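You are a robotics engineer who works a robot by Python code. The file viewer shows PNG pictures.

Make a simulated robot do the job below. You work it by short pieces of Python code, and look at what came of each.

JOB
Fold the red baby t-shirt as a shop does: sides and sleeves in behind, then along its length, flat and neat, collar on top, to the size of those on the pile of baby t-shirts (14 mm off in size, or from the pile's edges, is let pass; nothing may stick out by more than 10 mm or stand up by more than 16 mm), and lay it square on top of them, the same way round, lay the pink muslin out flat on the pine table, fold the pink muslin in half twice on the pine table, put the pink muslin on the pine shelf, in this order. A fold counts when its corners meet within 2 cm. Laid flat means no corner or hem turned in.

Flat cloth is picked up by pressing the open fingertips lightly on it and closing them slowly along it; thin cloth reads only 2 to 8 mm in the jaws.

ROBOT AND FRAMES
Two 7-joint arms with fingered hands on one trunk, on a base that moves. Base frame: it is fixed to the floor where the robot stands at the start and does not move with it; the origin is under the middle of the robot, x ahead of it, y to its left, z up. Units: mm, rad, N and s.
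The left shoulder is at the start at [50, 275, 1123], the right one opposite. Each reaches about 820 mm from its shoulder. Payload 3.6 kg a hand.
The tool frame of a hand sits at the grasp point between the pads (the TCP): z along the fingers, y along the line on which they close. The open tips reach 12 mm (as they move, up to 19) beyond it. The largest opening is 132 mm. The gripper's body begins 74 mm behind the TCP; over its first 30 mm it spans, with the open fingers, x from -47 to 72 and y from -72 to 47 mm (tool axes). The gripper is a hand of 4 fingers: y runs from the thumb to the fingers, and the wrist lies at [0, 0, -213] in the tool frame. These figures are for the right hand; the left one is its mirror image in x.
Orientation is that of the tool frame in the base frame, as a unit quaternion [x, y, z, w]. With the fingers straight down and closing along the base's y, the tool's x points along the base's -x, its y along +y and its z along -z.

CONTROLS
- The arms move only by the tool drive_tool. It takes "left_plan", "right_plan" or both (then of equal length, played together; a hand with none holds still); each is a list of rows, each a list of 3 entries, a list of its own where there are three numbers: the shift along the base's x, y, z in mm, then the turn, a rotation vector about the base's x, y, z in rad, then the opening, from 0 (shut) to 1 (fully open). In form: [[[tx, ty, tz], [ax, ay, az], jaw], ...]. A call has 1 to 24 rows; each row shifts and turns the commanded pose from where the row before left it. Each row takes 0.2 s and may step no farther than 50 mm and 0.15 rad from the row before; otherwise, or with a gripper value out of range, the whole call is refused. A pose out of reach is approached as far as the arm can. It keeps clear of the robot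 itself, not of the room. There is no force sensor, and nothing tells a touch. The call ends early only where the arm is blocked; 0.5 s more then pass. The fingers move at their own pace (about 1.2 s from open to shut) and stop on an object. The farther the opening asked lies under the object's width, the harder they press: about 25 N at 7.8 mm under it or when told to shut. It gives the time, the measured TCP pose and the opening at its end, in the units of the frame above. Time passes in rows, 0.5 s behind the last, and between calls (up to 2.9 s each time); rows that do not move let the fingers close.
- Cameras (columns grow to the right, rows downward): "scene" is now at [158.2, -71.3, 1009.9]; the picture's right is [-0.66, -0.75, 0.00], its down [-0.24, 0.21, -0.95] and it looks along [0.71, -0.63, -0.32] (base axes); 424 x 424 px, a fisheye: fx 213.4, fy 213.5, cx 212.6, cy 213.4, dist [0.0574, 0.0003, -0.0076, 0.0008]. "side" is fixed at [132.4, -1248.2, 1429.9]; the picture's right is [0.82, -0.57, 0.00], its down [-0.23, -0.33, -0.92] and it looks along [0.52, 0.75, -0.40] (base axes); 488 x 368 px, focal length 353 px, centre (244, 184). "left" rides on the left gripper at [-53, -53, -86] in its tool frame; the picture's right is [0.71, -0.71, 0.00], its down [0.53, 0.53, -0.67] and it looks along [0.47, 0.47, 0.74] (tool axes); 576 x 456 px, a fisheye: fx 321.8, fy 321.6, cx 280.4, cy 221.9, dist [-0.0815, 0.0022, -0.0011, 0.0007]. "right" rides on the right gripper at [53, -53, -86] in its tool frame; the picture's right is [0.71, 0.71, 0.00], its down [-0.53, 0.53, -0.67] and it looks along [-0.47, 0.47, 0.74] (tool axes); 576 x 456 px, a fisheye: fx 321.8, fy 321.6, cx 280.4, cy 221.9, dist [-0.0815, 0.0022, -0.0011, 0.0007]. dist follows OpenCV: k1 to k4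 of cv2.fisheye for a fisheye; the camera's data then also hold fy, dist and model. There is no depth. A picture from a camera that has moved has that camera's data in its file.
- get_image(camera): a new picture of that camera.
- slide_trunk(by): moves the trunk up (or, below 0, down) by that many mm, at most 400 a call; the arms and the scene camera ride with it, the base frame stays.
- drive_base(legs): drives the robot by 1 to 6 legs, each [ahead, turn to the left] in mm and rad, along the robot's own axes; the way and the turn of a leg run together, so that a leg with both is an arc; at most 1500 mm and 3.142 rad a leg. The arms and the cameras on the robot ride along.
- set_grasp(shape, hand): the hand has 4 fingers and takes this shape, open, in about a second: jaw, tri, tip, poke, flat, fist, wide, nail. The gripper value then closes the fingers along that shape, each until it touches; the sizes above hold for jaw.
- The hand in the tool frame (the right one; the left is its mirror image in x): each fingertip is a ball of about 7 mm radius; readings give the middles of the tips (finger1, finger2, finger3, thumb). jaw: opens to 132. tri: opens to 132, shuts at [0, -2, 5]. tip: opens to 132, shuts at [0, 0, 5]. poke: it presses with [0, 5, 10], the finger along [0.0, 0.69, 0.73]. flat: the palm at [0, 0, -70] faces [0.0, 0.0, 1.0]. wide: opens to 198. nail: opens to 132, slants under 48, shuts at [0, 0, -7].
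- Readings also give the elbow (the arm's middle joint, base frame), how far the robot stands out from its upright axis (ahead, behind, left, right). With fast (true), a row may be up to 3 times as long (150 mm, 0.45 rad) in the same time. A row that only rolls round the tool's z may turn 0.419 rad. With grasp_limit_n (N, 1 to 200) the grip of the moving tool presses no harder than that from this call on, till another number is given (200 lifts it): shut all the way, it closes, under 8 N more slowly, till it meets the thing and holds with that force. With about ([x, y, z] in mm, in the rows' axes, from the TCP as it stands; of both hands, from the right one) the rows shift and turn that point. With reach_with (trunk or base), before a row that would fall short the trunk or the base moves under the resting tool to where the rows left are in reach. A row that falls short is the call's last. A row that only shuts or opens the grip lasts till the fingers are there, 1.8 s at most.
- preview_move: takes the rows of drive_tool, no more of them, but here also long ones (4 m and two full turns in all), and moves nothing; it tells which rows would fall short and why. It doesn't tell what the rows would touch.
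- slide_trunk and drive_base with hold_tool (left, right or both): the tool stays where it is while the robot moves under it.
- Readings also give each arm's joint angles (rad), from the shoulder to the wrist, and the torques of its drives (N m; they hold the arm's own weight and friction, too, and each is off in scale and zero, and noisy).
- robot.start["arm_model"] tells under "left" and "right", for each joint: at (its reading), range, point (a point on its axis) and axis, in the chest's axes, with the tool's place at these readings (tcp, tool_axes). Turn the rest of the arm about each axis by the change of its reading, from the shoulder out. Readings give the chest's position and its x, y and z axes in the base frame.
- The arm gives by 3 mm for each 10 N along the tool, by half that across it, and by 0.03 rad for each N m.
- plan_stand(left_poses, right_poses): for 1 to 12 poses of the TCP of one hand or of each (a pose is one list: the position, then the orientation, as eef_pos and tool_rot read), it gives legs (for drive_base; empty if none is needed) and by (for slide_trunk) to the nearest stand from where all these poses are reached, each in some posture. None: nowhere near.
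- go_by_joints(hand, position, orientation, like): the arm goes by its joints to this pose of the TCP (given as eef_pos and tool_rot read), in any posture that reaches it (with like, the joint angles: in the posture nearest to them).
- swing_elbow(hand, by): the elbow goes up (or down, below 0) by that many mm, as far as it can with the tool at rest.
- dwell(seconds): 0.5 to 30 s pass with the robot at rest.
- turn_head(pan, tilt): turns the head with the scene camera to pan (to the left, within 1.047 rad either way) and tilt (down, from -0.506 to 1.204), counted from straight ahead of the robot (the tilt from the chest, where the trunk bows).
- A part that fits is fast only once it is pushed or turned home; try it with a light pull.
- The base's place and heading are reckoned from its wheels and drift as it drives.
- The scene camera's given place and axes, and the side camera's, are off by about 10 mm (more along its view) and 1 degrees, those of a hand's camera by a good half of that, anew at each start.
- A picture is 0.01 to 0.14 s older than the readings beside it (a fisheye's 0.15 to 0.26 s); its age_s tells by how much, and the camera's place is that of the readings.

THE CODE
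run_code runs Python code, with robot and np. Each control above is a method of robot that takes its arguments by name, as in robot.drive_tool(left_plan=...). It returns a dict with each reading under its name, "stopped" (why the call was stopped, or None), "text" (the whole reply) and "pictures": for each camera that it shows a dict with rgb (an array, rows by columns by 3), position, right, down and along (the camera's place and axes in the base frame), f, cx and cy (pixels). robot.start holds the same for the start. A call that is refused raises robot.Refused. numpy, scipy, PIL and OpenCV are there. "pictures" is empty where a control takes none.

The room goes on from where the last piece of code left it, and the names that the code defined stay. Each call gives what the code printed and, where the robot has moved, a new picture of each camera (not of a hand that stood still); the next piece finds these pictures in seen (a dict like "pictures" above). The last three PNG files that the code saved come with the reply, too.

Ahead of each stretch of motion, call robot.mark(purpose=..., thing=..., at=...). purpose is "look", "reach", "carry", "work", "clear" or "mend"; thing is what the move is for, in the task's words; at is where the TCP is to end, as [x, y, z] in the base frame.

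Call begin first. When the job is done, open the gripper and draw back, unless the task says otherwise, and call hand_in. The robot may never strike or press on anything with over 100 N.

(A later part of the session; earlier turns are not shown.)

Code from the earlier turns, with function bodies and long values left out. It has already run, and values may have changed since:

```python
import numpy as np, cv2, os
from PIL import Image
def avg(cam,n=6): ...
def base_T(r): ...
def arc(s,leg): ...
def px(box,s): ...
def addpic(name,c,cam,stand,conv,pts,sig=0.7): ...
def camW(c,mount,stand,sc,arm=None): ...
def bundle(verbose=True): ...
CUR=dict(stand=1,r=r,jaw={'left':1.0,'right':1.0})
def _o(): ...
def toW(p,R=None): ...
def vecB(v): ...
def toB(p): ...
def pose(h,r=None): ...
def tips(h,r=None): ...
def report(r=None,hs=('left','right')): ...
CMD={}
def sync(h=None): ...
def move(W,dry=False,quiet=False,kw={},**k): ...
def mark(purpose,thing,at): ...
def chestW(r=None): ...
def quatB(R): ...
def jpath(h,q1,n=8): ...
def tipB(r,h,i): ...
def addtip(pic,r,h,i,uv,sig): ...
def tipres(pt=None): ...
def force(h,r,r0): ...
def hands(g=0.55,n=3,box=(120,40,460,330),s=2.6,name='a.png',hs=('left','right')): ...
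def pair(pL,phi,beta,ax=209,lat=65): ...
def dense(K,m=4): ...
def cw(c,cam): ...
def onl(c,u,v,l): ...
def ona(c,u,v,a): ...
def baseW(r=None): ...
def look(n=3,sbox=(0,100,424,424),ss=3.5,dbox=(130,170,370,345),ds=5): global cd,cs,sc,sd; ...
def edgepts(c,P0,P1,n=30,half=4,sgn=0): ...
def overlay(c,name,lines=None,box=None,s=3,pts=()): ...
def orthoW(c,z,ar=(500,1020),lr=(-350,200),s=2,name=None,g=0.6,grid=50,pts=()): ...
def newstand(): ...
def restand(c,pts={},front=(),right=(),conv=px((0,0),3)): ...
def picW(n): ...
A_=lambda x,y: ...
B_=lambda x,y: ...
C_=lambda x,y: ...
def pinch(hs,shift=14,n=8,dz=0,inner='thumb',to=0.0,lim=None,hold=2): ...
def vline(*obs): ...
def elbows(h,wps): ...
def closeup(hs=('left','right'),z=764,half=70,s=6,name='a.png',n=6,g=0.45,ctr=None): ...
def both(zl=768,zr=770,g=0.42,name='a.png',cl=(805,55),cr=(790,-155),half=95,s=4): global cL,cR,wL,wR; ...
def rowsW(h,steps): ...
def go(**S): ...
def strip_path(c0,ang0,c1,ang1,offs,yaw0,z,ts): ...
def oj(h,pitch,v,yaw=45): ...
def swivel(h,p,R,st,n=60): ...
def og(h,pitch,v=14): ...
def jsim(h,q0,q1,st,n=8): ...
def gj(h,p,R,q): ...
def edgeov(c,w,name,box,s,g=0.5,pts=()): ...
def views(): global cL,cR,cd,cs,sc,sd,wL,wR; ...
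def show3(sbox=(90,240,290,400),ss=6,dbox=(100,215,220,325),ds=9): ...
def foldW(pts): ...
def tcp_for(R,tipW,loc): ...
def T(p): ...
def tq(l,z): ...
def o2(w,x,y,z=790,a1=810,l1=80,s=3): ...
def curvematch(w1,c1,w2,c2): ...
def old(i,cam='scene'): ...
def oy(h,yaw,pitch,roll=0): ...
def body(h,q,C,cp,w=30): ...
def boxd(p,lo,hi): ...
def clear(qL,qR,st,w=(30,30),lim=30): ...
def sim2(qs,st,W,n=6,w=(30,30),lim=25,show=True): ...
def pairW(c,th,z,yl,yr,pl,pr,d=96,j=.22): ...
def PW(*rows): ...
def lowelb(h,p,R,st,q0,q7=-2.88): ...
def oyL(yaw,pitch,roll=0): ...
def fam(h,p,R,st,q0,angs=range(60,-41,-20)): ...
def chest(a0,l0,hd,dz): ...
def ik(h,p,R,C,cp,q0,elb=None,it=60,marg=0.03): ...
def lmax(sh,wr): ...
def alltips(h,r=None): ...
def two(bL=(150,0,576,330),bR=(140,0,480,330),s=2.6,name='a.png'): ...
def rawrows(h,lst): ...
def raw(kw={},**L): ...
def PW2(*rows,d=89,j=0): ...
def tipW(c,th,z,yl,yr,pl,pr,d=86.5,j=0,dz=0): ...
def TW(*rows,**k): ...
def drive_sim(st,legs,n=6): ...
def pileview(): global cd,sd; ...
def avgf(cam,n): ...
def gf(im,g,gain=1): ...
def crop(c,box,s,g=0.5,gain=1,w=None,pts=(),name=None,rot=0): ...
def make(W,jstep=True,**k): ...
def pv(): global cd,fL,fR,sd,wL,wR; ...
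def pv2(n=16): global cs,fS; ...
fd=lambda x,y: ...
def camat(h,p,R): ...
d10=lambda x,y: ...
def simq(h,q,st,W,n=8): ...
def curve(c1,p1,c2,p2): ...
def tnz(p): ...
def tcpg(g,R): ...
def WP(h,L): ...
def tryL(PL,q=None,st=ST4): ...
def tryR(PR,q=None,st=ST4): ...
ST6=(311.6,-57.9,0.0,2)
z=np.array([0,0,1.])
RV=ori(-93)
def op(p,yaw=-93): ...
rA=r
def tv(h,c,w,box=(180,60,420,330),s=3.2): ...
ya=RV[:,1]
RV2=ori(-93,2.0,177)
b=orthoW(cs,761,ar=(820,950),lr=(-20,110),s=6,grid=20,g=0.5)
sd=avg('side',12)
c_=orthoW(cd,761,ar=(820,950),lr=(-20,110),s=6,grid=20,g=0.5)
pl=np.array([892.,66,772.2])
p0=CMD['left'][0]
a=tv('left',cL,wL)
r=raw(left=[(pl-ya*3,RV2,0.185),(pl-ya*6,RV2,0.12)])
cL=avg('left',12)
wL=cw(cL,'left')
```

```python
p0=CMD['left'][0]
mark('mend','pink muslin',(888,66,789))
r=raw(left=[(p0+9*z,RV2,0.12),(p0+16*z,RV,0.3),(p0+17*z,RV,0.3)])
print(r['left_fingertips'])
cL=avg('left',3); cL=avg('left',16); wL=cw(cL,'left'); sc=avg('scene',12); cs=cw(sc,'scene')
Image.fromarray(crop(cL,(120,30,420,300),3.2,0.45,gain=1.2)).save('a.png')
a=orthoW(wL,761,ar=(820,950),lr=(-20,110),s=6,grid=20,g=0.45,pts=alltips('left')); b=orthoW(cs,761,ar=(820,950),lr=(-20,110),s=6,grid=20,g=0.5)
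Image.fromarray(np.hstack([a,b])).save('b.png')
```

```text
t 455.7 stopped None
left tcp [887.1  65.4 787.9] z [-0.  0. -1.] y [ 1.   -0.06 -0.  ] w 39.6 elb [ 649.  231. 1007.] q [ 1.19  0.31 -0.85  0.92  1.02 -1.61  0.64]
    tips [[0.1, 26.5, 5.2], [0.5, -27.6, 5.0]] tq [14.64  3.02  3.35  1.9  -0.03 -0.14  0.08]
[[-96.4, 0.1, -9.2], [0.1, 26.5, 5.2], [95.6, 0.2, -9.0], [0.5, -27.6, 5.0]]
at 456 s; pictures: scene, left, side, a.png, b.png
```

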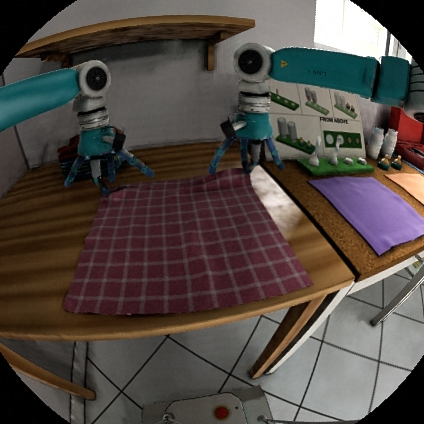

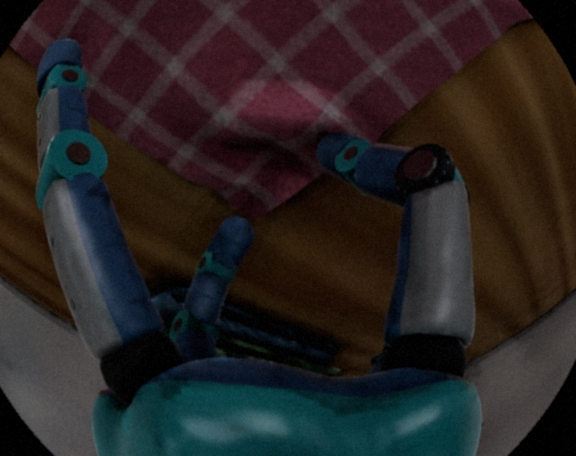

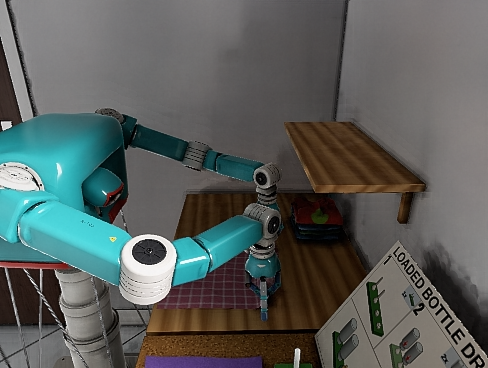

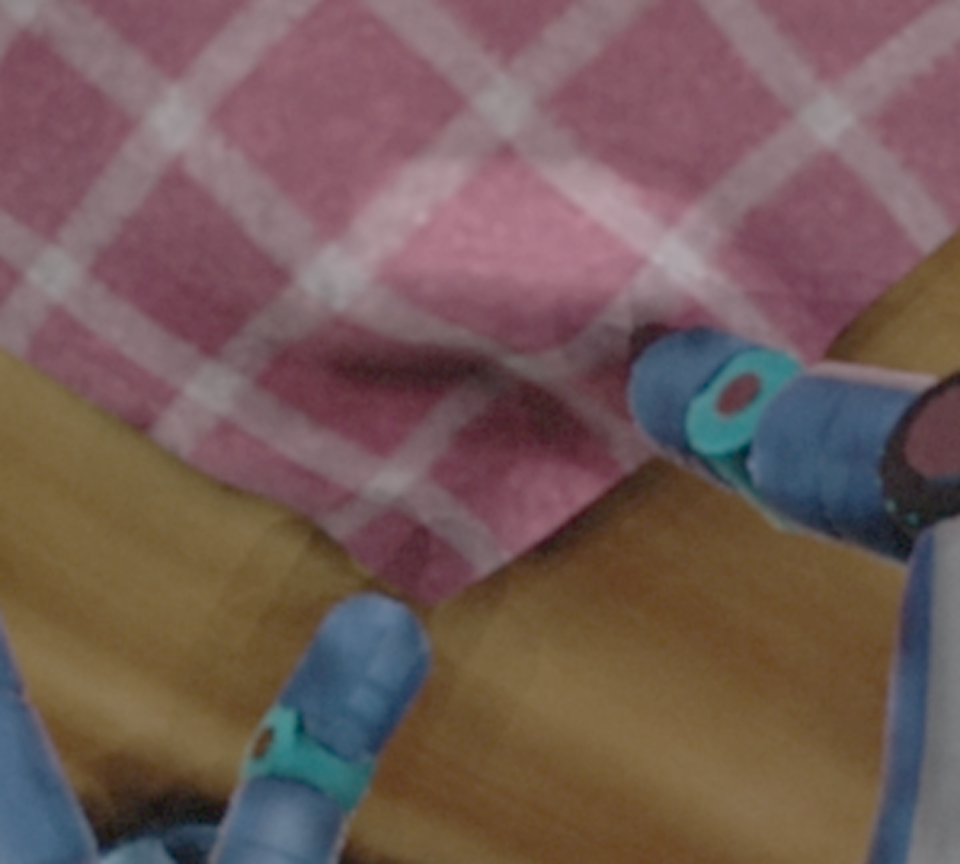

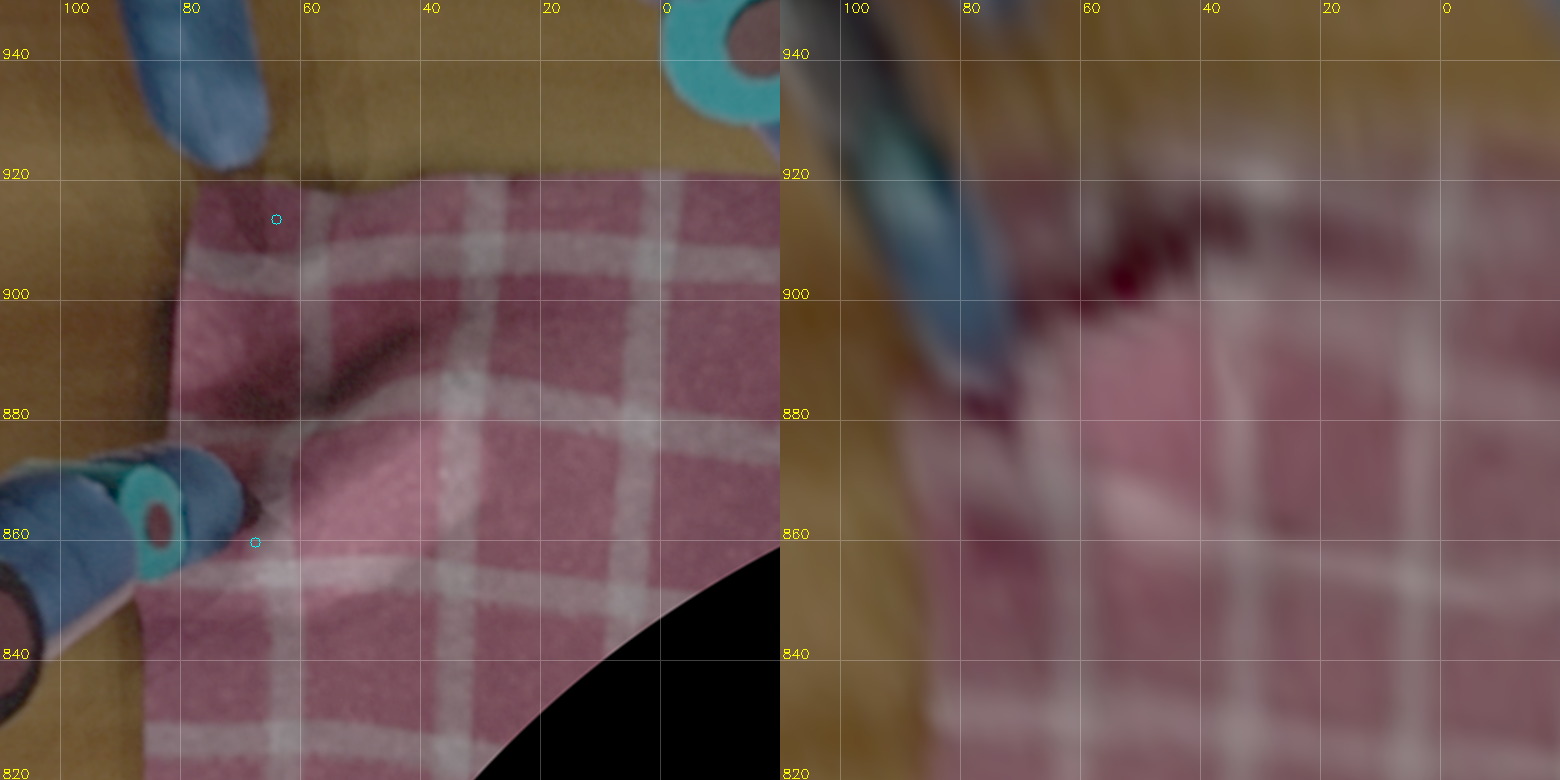

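```python
pl=np.array([885.5,56,772.0])
mark('mend','pink muslin',pl)
r=raw(left=[(pl+11*z,RV,0.3),(pl+4*z,RV,0.3),(pl,RV,0.3)])
print(force('left',r,rA).round(1),r['left_fingertips'])
r=raw(left=[(pl-ya*3-0.7*z,RV,0.24),(pl-ya*6-1.4*z,RV,0.18)],kw=dict(grasp_limit_n=4))
print(force('left',r,rA).round(1),r['left_fingertips'])
cL=avg('left',3); cL=avg('left',12); wL=cw(cL,'left')
Image.fromarray(crop(cL,(120,60,420,330),3.2,0.45,gain=1.2)).save('b.png')
```

```text
t 456.6 stopped None
left tcp [886.3  54.7 772. ] z [-0.  0. -1.] y [ 1.   -0.06 -0.  ] w 39.9 elb [ 648.  218. 1003.] q [ 1.18  0.27 -0.86  0.86  1.   -1.57  0.63]
    tips [[0.1, 26.5, 5.2], [0.5, -27.6, 5.0]] tq [13.25  2.    2.65  1.08  0.06  0.1  -0.03]
[-0.5  1.3  4.6] [[-96.4, 0.1, -9.2], [0.1, 26.5, 5.2], [95.6, 0.2, -9.0], [0.5, -27.6, 5.0]]
t 457.5 stopped None
left tcp [880.5  55.4 770.1] z [-0.  0. -1.] y [ 1.   -0.06 -0.  ] w 35.1 elb [646. 225. 998.] q [ 1.16  0.29 -0.86  0.92  1.   -1.58  0.65]
    tips [[0.5, 19.5, 3.0], [-0.1, -20.1, 3.3]] tq [13.11  3.17  2.97  1.03 -0.1  -0.01  0.04]
[-0.5 -0.3  4. ] [[-88.9, 0.1, -2.8], [0.5, 19.5, 3.0], [89.6, 0.2, -3.8], [-0.1, -20.1, 3.3]]
at 458 s; pictures: scene, left, side, b.png
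```

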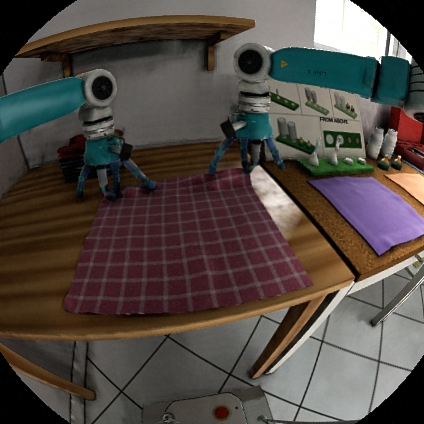

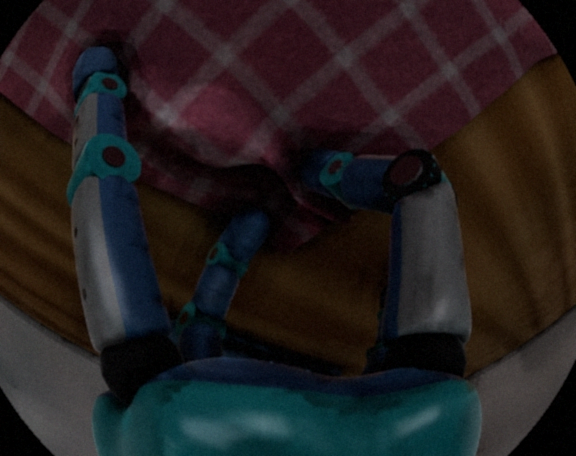

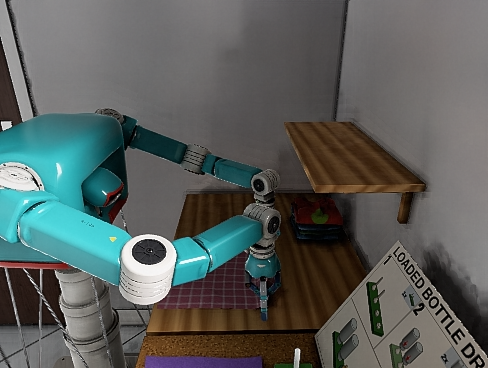

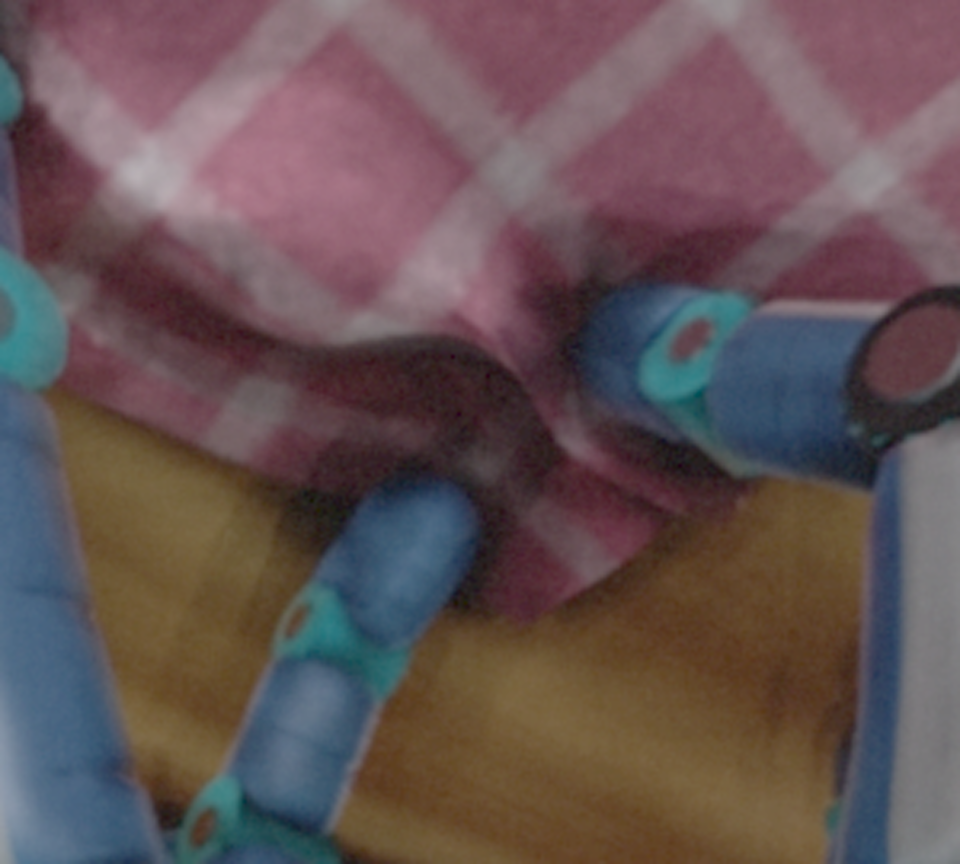

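```python
p0=CMD['left'][0]
r=raw(left=[(p0-ya*2.5,RV,0.1),(p0-ya*5,RV,0.0),(p0-ya*7,RV,0.0),(p0-ya*7,RV,0.0),(p0-ya*7,RV,0.0)])
print(force('left',r,rA).round(1),r['left_fingertips'])
cL=avg('left',3); cL=avg('left',12); wL=cw(cL,'left')
Image.fromarray(crop(cL,(120,60,420,330),3.2,0.45,gain=1.2)).save('b.png')
```

```text
t 459.8 stopped None
left tcp [873.3  55.5 769.7] z [-0.  0. -1.] y [ 1.   -0.06 -0.  ] w 20.7 elb [644. 232. 993.] q [ 1.14  0.3  -0.86  0.97  0.99 -1.6   0.68]
    tips [[-0.4, 12.1, 3.0], [0.3, -11.3, 2.4]] tq [13.84  2.06  3.11  1.32 -0.07  0.04  0.  ]
[-0.6  1.3  3.4] [[-85.6, 0.2, 0.0], [-0.4, 12.1, 3.0], [82.3, 0.0, 0.2], [0.3, -11.3, 2.4]]
at 460 s; pictures: scene, left, side, b.png
```

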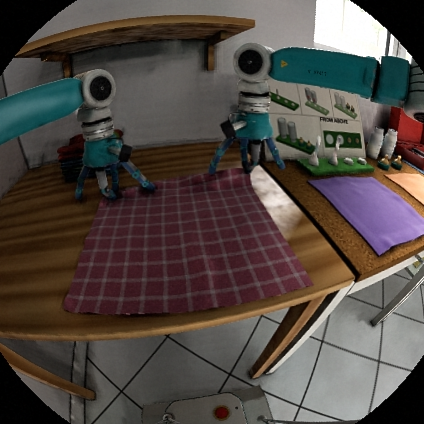

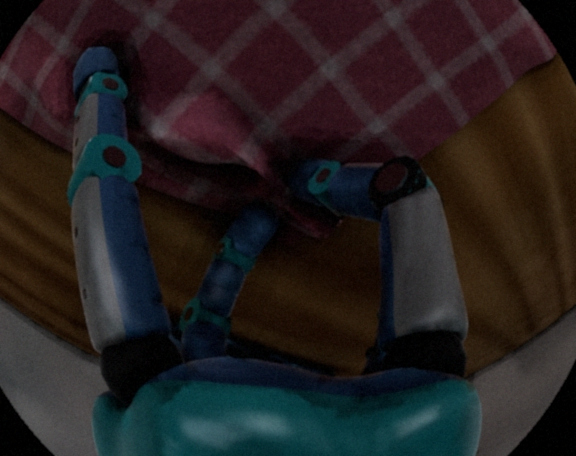

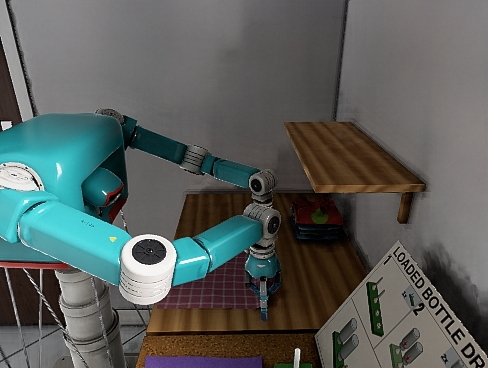

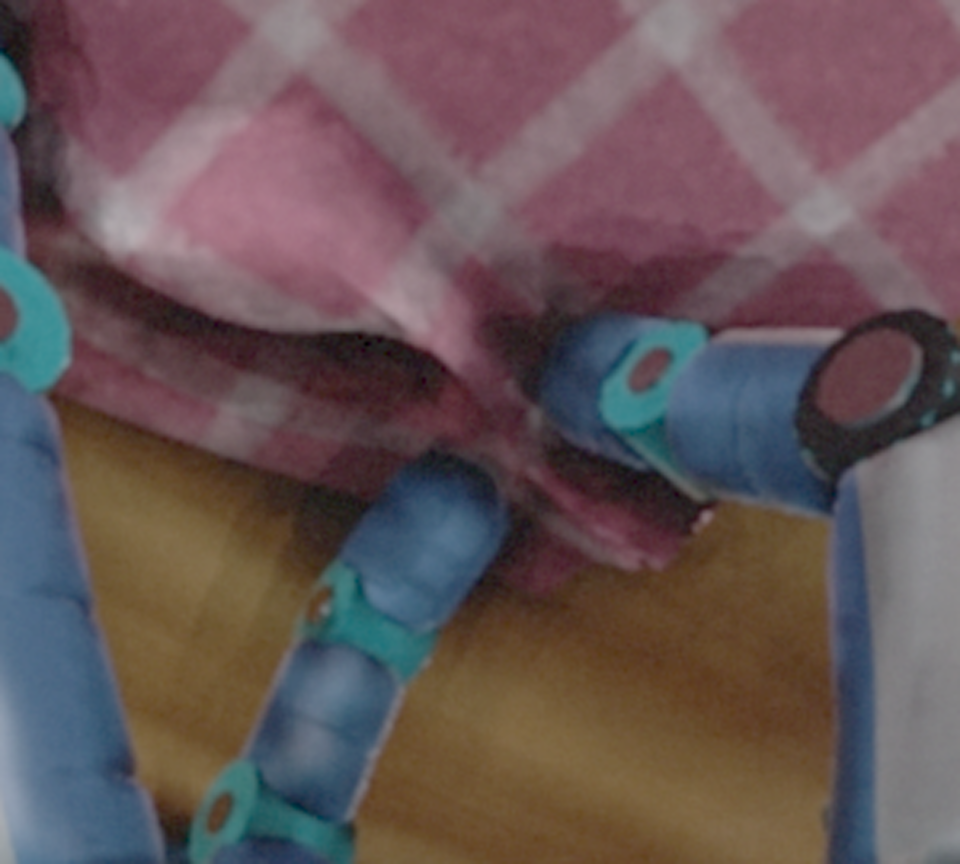

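```python
p0=CMD['left'][0]
r=raw(left=[(p0,RV,0.0)]*3,kw=dict(grasp_limit_n=12))
print(r['left_fingertips'])
mark('work','pink muslin',(862,55,806))
r=move({'left':[((871,55,783),RV,None),((862,55,806),op(87),None)]},step=10)
print(r['left_fingertips'])
views(); cL=avg('left',10); wL=cw(cL,'left')
Image.fromarray(crop(cL,(120,30,420,300),3.2,0.45,gain=1.2)).save('a.png')
orthoW(cs,761,ar=(560,1000),lr=(-290,130),s=2.4,name='b.png')
```

```text
t 460.8 stopped None
left tcp [873.3  55.3 769.4] z [-0.  0. -1.] y [ 1.   -0.06 -0.  ] w 13.5 elb [644. 232. 993.] q [ 1.14  0.3  -0.86  0.97  0.99 -1.6   0.68]
    tips [[-0.2, 6.3, 0.4], [0.0, -7.1, 1.5]] tq [14.25  3.04  3.39  1.97 -0.04 -0.08  0.05]
[[-83.2, -0.4, 0.8], [-0.2, 6.3, 0.4], [75.7, 0.3, 2.6], [0.0, -7.1, 1.5]]
t 462.3 stopped None
left tcp [862.6  54.3 804.3] z [ 0.05 -0.01 -1.  ] y [ 1.   -0.06  0.05] w 10.5 elb [642. 255. 995.] q [ 1.12  0.37 -0.84  1.19  0.98 -1.67  0.79]
    tips [[-0.2, 6.1, 2.2], [0.0, -7.2, 3.4]] tq [14.22  2.72  4.22  1.54 -0.05  0.05  0.  ]
[[-76.5, 1.2, 3.4], [-0.2, 6.1, 2.2], [76.2, 0.5, 4.2], [0.0, -7.2, 3.4]]
at 463 s; pictures: scene, left, side, a.png, b.png
```

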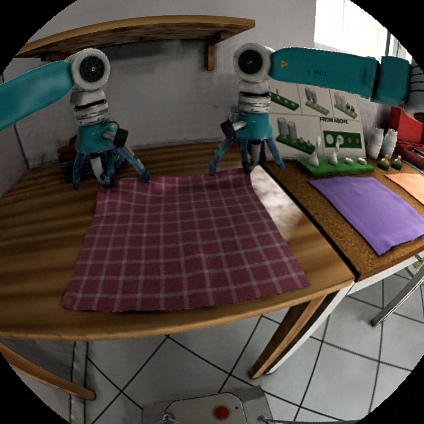

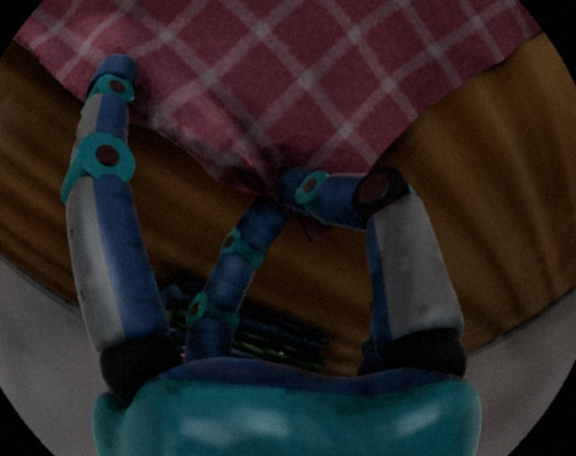

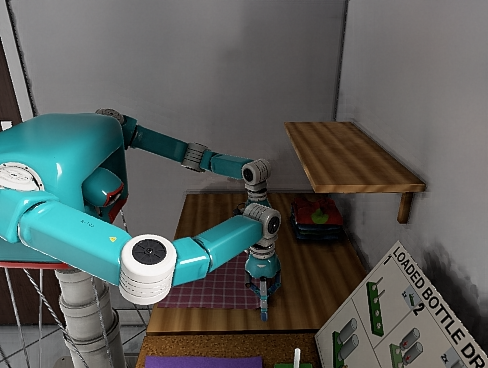

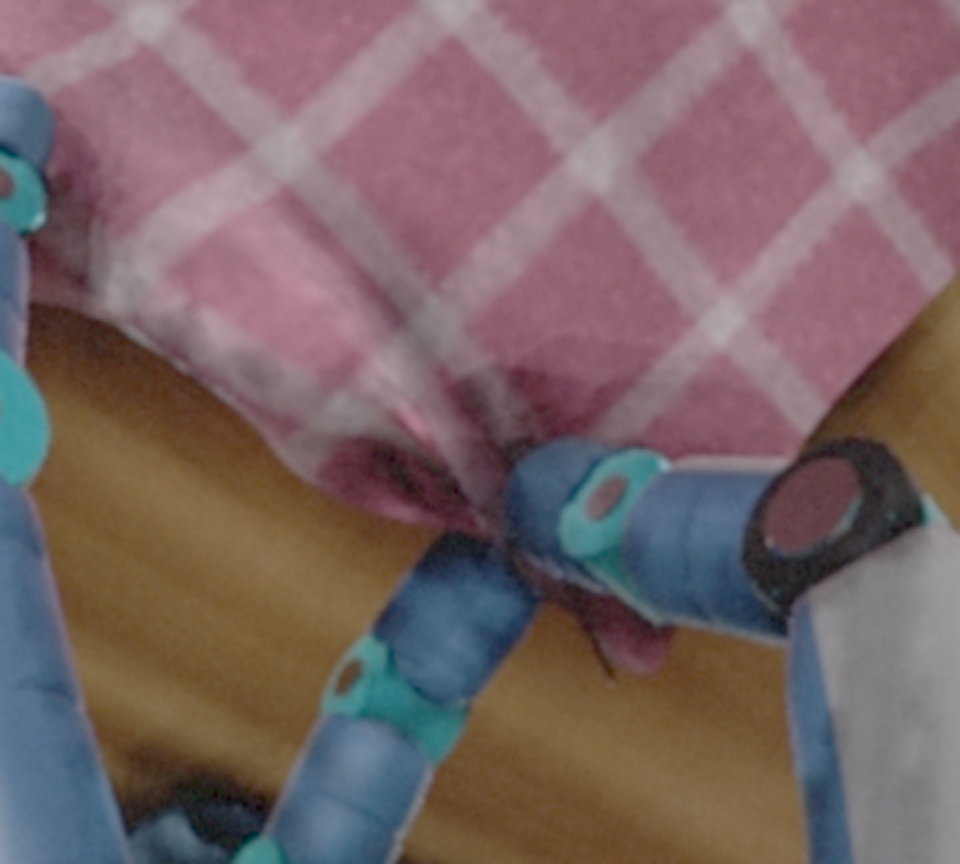

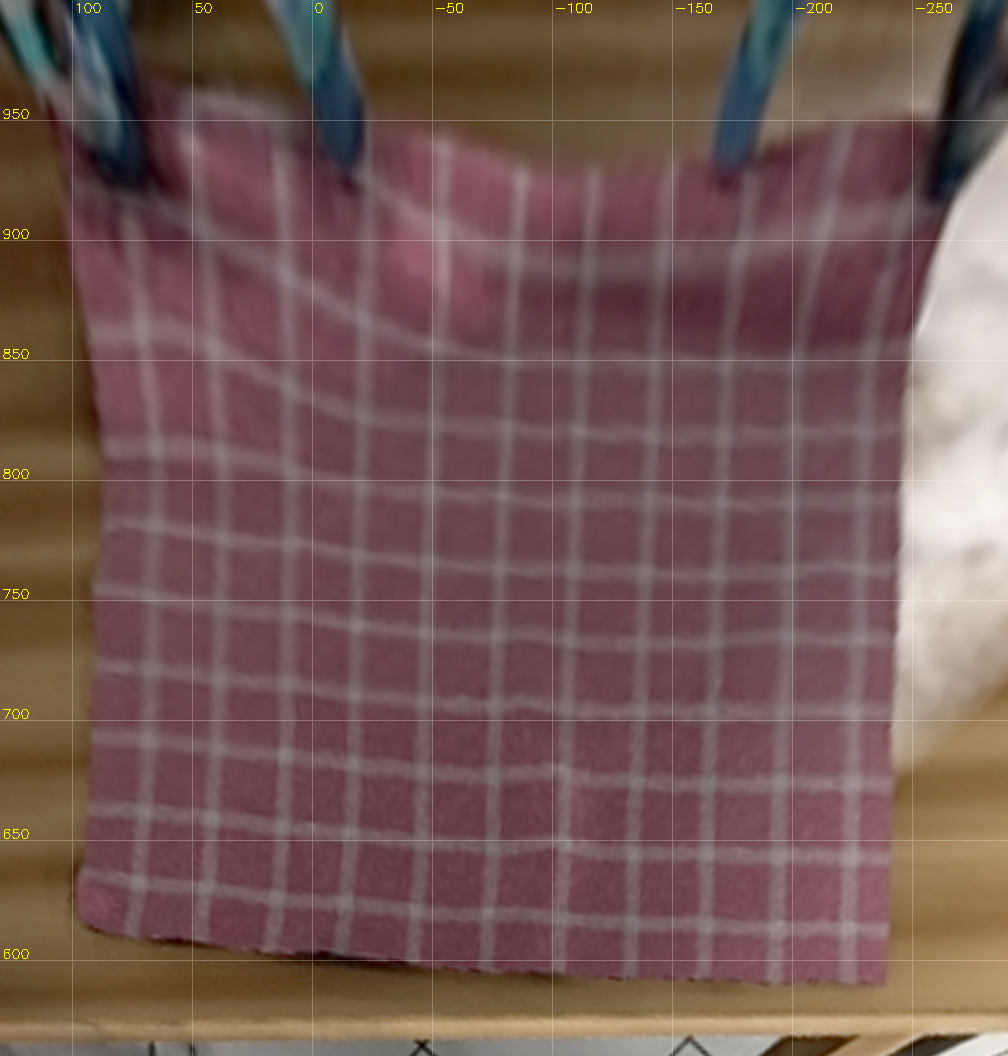

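```python
WL=[((828,57,838),op(83),None),((784,60,868),op(78),None)]
WR=[((818,-236,845),op(83),None),((763,-233,885),op(78),None)]
qs={h:np.array(CUR['r'][h+'_joint angles']) for h in ('left','right')}
EL,QS,E,_=simq('left',qs['left'],ST6,WL); print(EL[:,1].max(),E)
mark('work','pink muslin',WR[-1][0])
if EL[:,1].max()<360: r=move({'left':WL,'right':WR},step=16)
views()
crop(sc,(0,60,380,340),3,0.55,name='a.png')
crop(sd,(130,150,330,350),5,0.6,name='b.png')
```

```text
310.3852707223893 1.739508111843018e-07
t 465.0 stopped None
left tcp [784.6  58.2 866.4] z [ 0.2  -0.01 -0.98] y [ 0.98 -0.05  0.2 ] w 10.5 elb [ 631.  320. 1007.] q [ 1.09  0.59 -0.89  1.81  1.03 -1.77  1.17]
    tips [[-0.2, 6.1, 2.2], [0.0, -7.2, 3.4]] tq [12.51  3.39  4.99  1.22 -0.05 -0.07  0.02]
right tcp [ 763.3 -233.8  883.7] z [ 0.21 -0.01 -0.98] y [ 0.98 -0.05  0.21] w 10.2 elb [ 618. -501. 1058.] q [ 1.17  0.84 -1.01  1.98 -1.94  1.67 -1.8 ]
    tips [[-0.5, 4.0, 0.6], [-0.2, -7.2, 2.8]] tq [12.65  3.71  6.12  0.71 -0.13 -0.01  0.02]
at 465 s; pictures: scene, right, left, side, a.png, b.png
```

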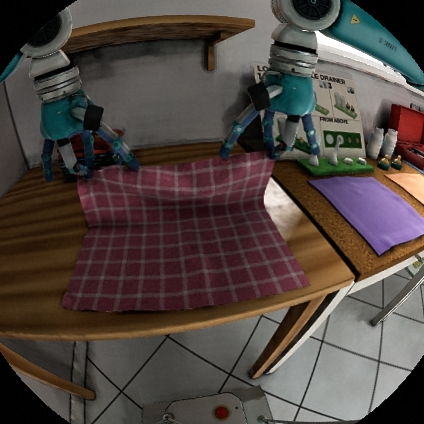

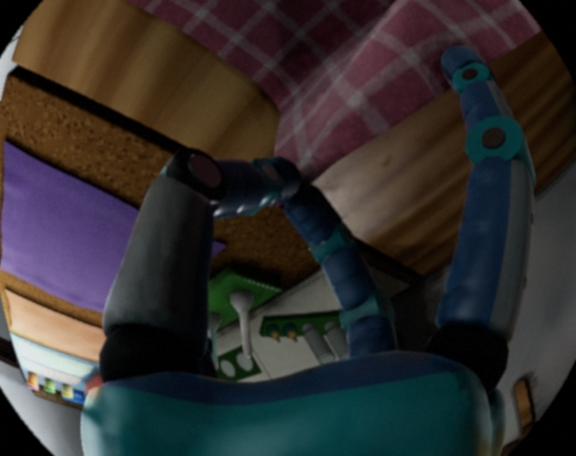

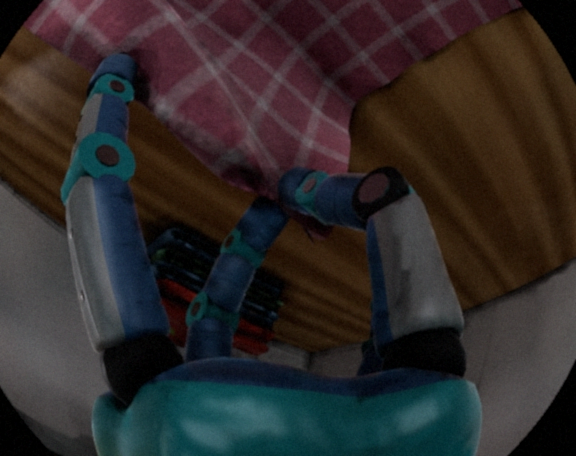

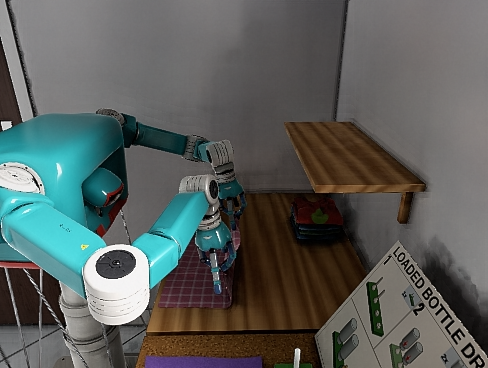

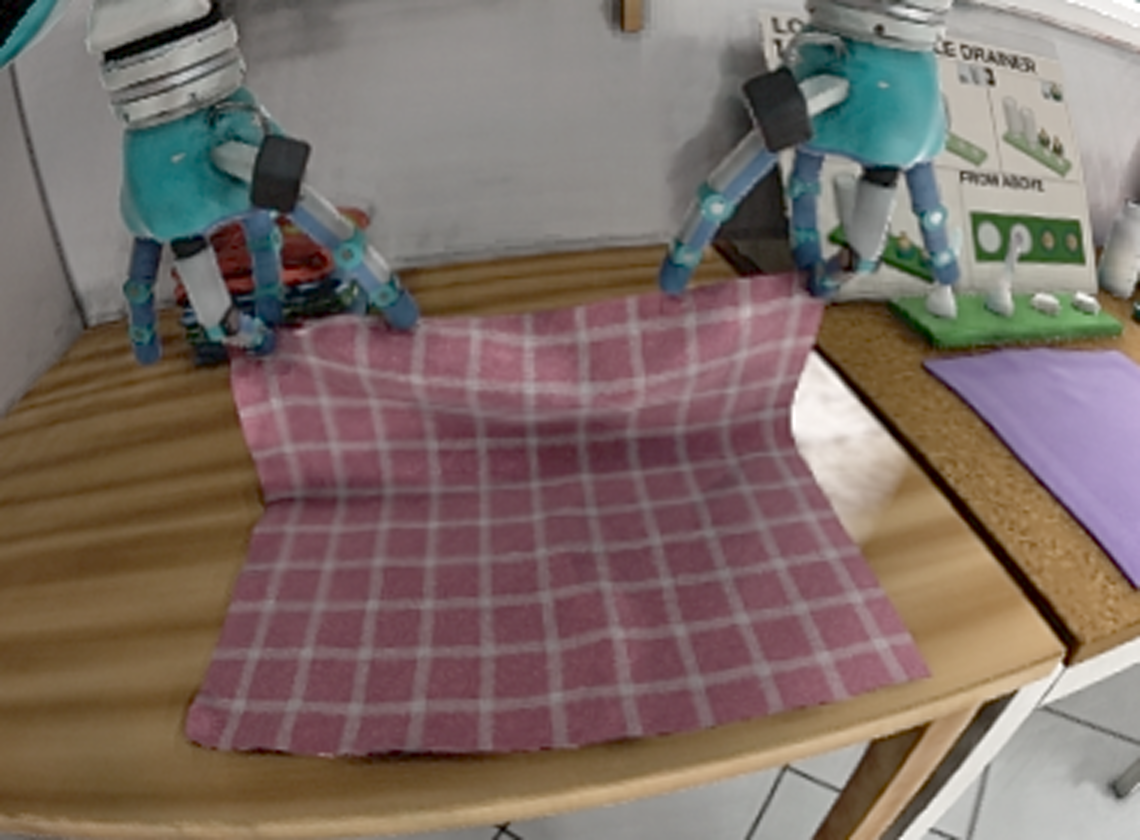

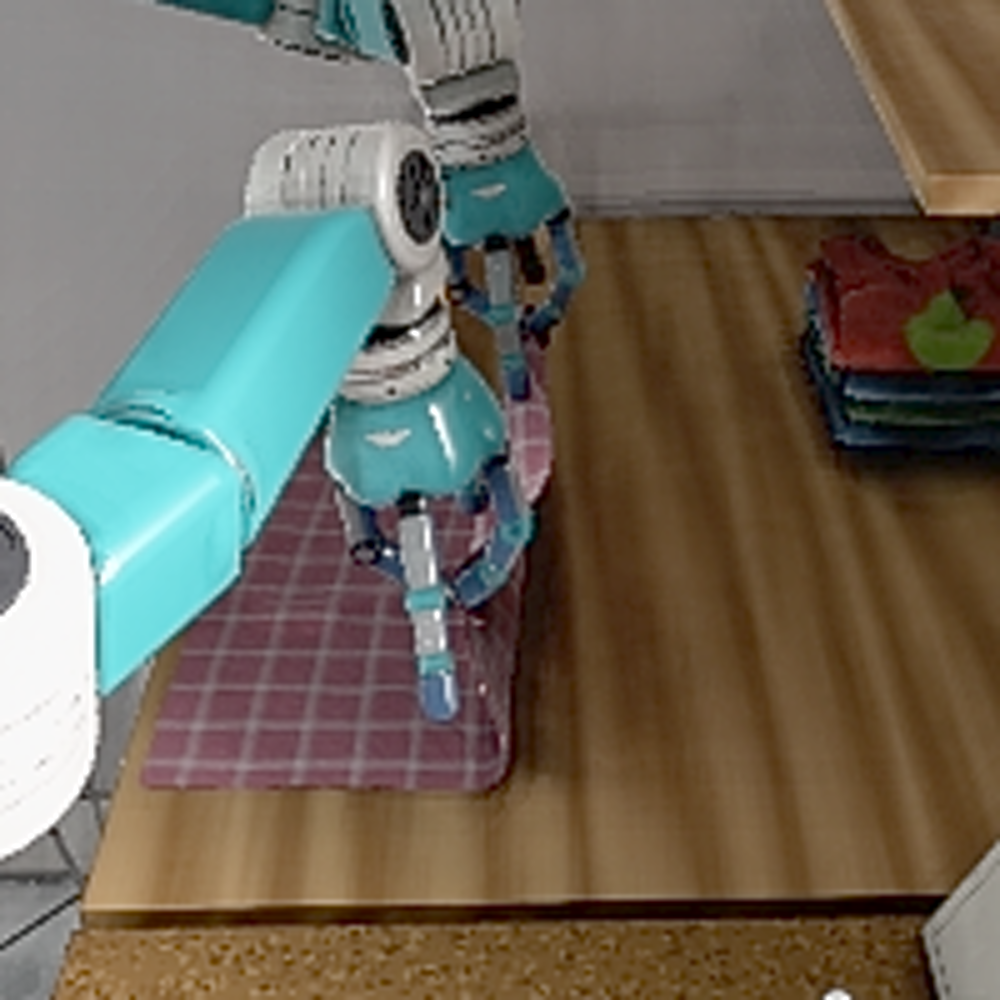

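```python
mark('work','pink muslin',pose('right')[0])
pL0,pR0=pose('left')[0],pose('right')[0]
r=robot.drive_base(legs=[[-130,0]],hold_tool='both'); CUR['r']=r; sync(); print(r['stopped'],baseW()); report()
print((pose('left')[0]-pL0).round(1),(pose('right')[0]-pR0).round(1))
views(); overlay(cs,'a.png',box=(0,40,424,340),s=3,pts=alltips('left')+alltips('right'))
orthoW(cs,761,ar=(560,900),lr=(-290,130),s=2.4,name='b.png')
```

```text
None [178.32 -60.08  -0.  ]
t 468.7 stopped None
left tcp [787.9  58.1 866.8] z [ 0.21 -0.01 -0.98] y [ 0.98 -0.05  0.21] w 10.5 elb [ 531.  256. 1043.] q [ 1.27  0.43 -0.89  1.14  1.02 -1.58  0.77]
    tips [[-0.2, 6.1, 2.2], [0.0, -7.2, 3.4]] tq [14.69  3.85  4.23  1.37 -0.14  0.05  0.07]
right tcp [ 765.9 -234.4  883.6] z [ 0.21 -0.01 -0.98] y [ 0.98 -0.05  0.21] w 10.2 elb [ 521. -442. 1071.] q [ 1.29  0.66 -1.03  1.36 -1.95  1.55 -2.19]
    tips [[-0.5, 4.0, 0.6], [-0.2, -7.2, 2.8]] tq [14.59  4.78  6.55  0.65 -0.01  0.    0.02]
[ 3.2 -0.1  0.4] [ 2.6 -0.5 -0.1]
at 469 s; pictures: scene, side, a.png, b.png
```

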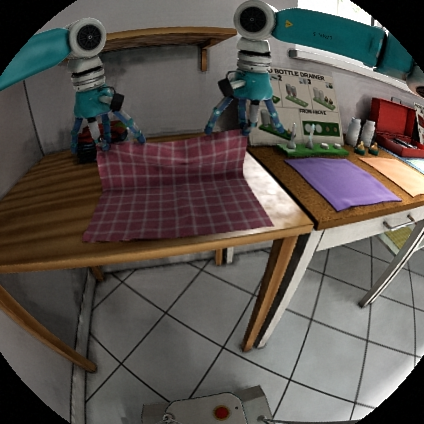

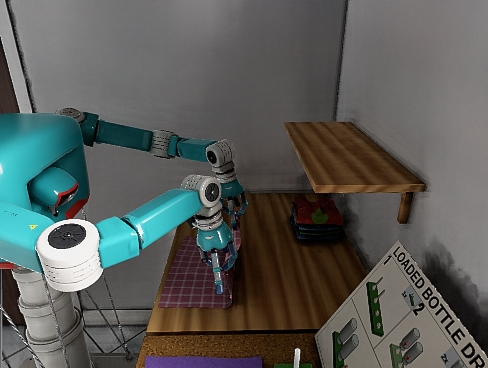

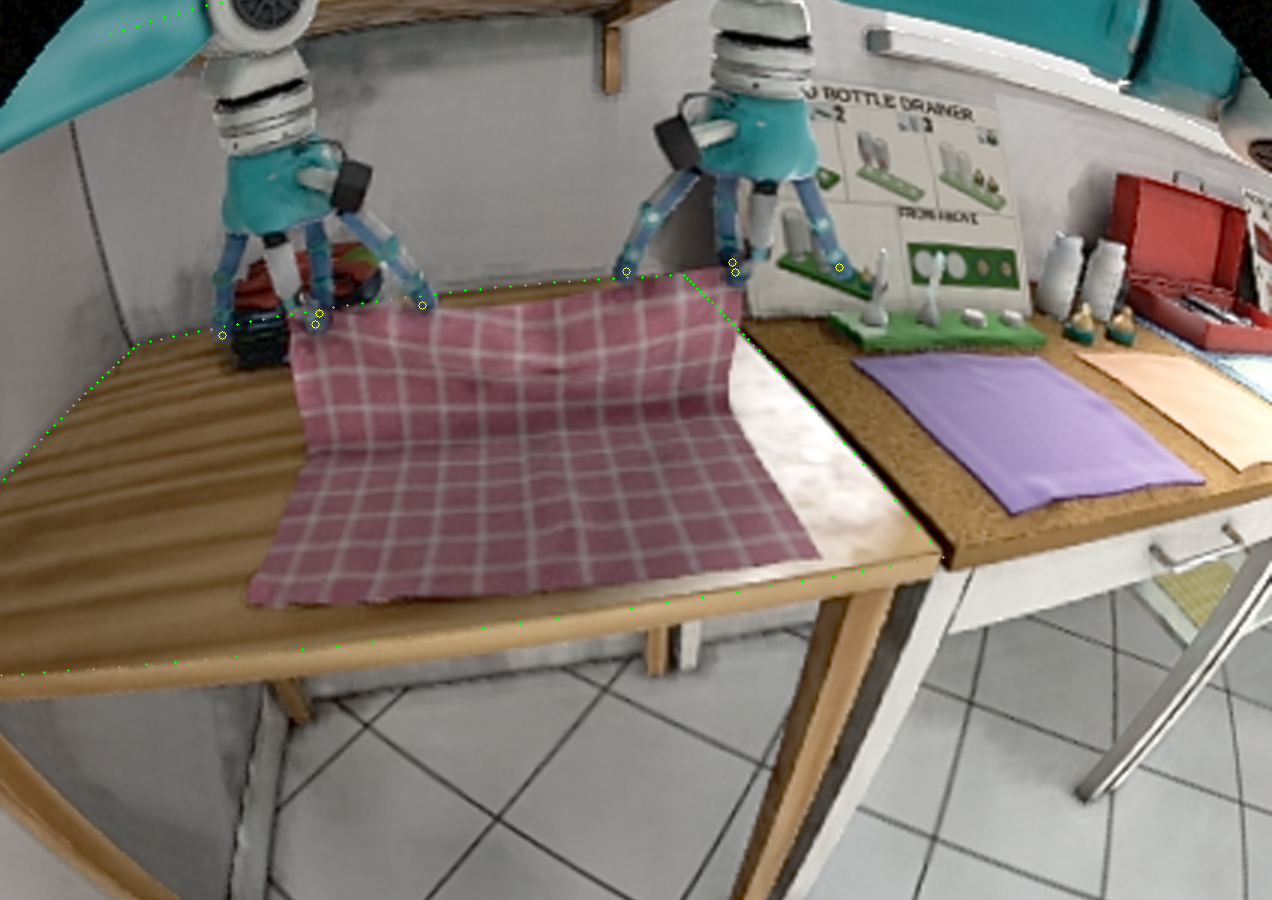

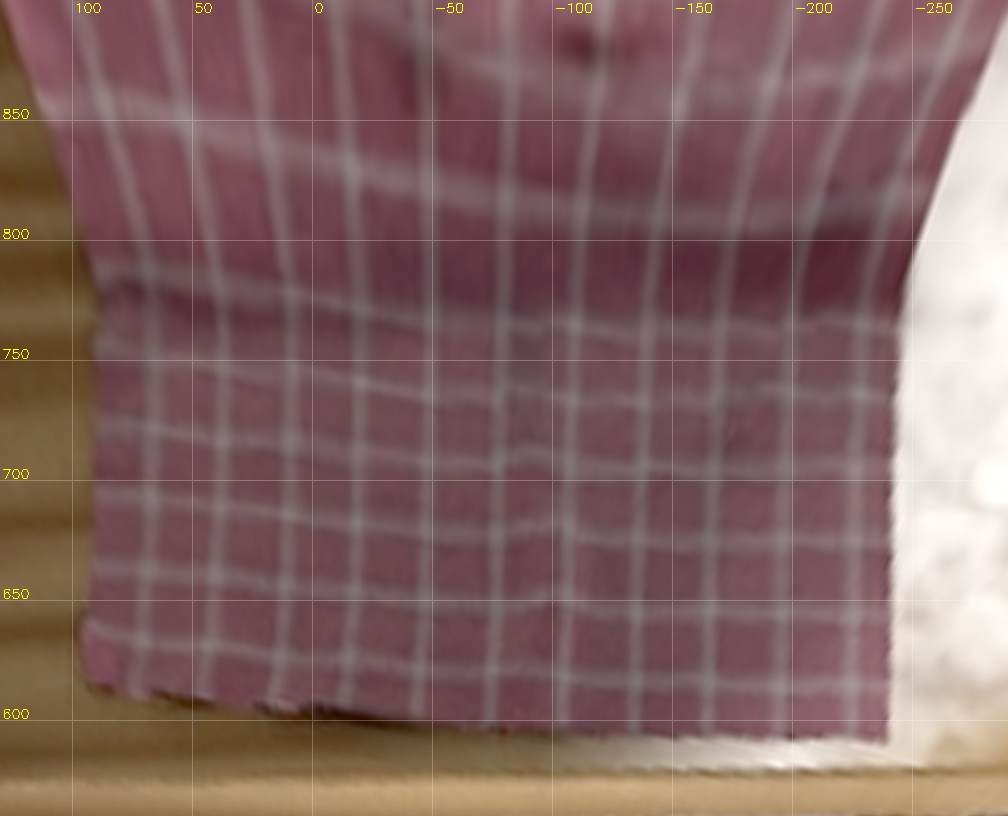

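```python
ST7=(178.3,-60.1,0.0,2)
WL=[((735,63,840),op(68),None),((682,66,794),op(55),None)]
WR=[((698,-230,846),op(68),None),((637,-227,795),op(55),None)]
qs={h:np.array(CUR['r'][h+'_joint angles']) for h in ('left','right')}
qe=sim2(qs,ST7,{'left':WL,'right':WR},n=8,w=(0,0),lim=30)
EL,QS,E,_=simq('left',qs['left'],ST7,WL); print(EL[:,1].max(),E)
mark('work','pink muslin',WR[-1][0])
if EL[:,1].max()<362: r=move({'left':WL,'right':WR},step=16)
views()
crop(sc,(40,100,340,290),4,0.55,name='a.png')
crop(sd,(120,180,280,340),6,0.6,name='b.png')
cL=avg('left',10); wL=cw(cL,'left'); cR=avg('right',10); wR=cw(cR,'right')
a=crop(cL,(60,0,460,330),2,0.45,gain=1.2); b=crop(cR,(120,0,520,330),2,0.45,gain=1.2)
Image.fromarray(np.hstack([a,b])).save('c.png')
```

```text
l [735.  63. 840.] err 0 elb [ 501.  310. 1000.] wr [ 655.   67. 1039.] [ 1.1   0.55 -0.94  1.58  0.85 -1.55  1.02]
r [ 698. -230.  846.] err 0 elb [ 490. -486. 1036.] wr [ 618. -226. 1045.] [ 1.14  0.77 -1.08  1.82 -2.17  1.51 -1.88]
      {}
l [682.  66. 794.] err 0 elb [463. 345. 953.] wr [559.  72. 970.] [ 0.9   0.63 -1.06  1.91  0.48 -1.49  1.26]
r [ 637. -227.  795.] err 0 elb [ 460. -505.  990.] wr [ 514. -221.  971.] [ 0.97  0.8  -1.23  2.12 -2.63  1.53 -1.59]
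      {'Lfing-table': 19, 'Rfing-table': 20}
345.0393544746347 7.287873980742315e-07
t 472.6 stopped None
left tcp [682.5  66.2 793.5] z [ 0.57 -0.03 -0.82] y [ 0.82 -0.04  0.57] w 10.2 elb [465. 346. 957.] q [ 0.89  0.63 -1.07  1.92  0.46 -1.48  1.27]
    tips [[-0.2, 6.1, 2.2], [0.0, -7.2, 3.4]] tq [11.    2.25  4.69  1.47 -0.37  0.07  0.03]
right tcp [ 637.2 -227.1  795.8] z [ 0.57 -0.03 -0.82] y [ 0.82 -0.05  0.57] w 10.2 elb [ 463. -506.  996.] q [ 0.97  0.8  -1.25  2.13 -2.65  1.52 -1.57]
    tips [[-0.5, 4.0, 0.6], [-0.2, -7.2, 2.8]] tq [11.3   4.18  6.18  1.65 -0.21  0.15 -0.1 ]
at 473 s; pictures: scene, right, left, side, a.png, b.png, c.png
```

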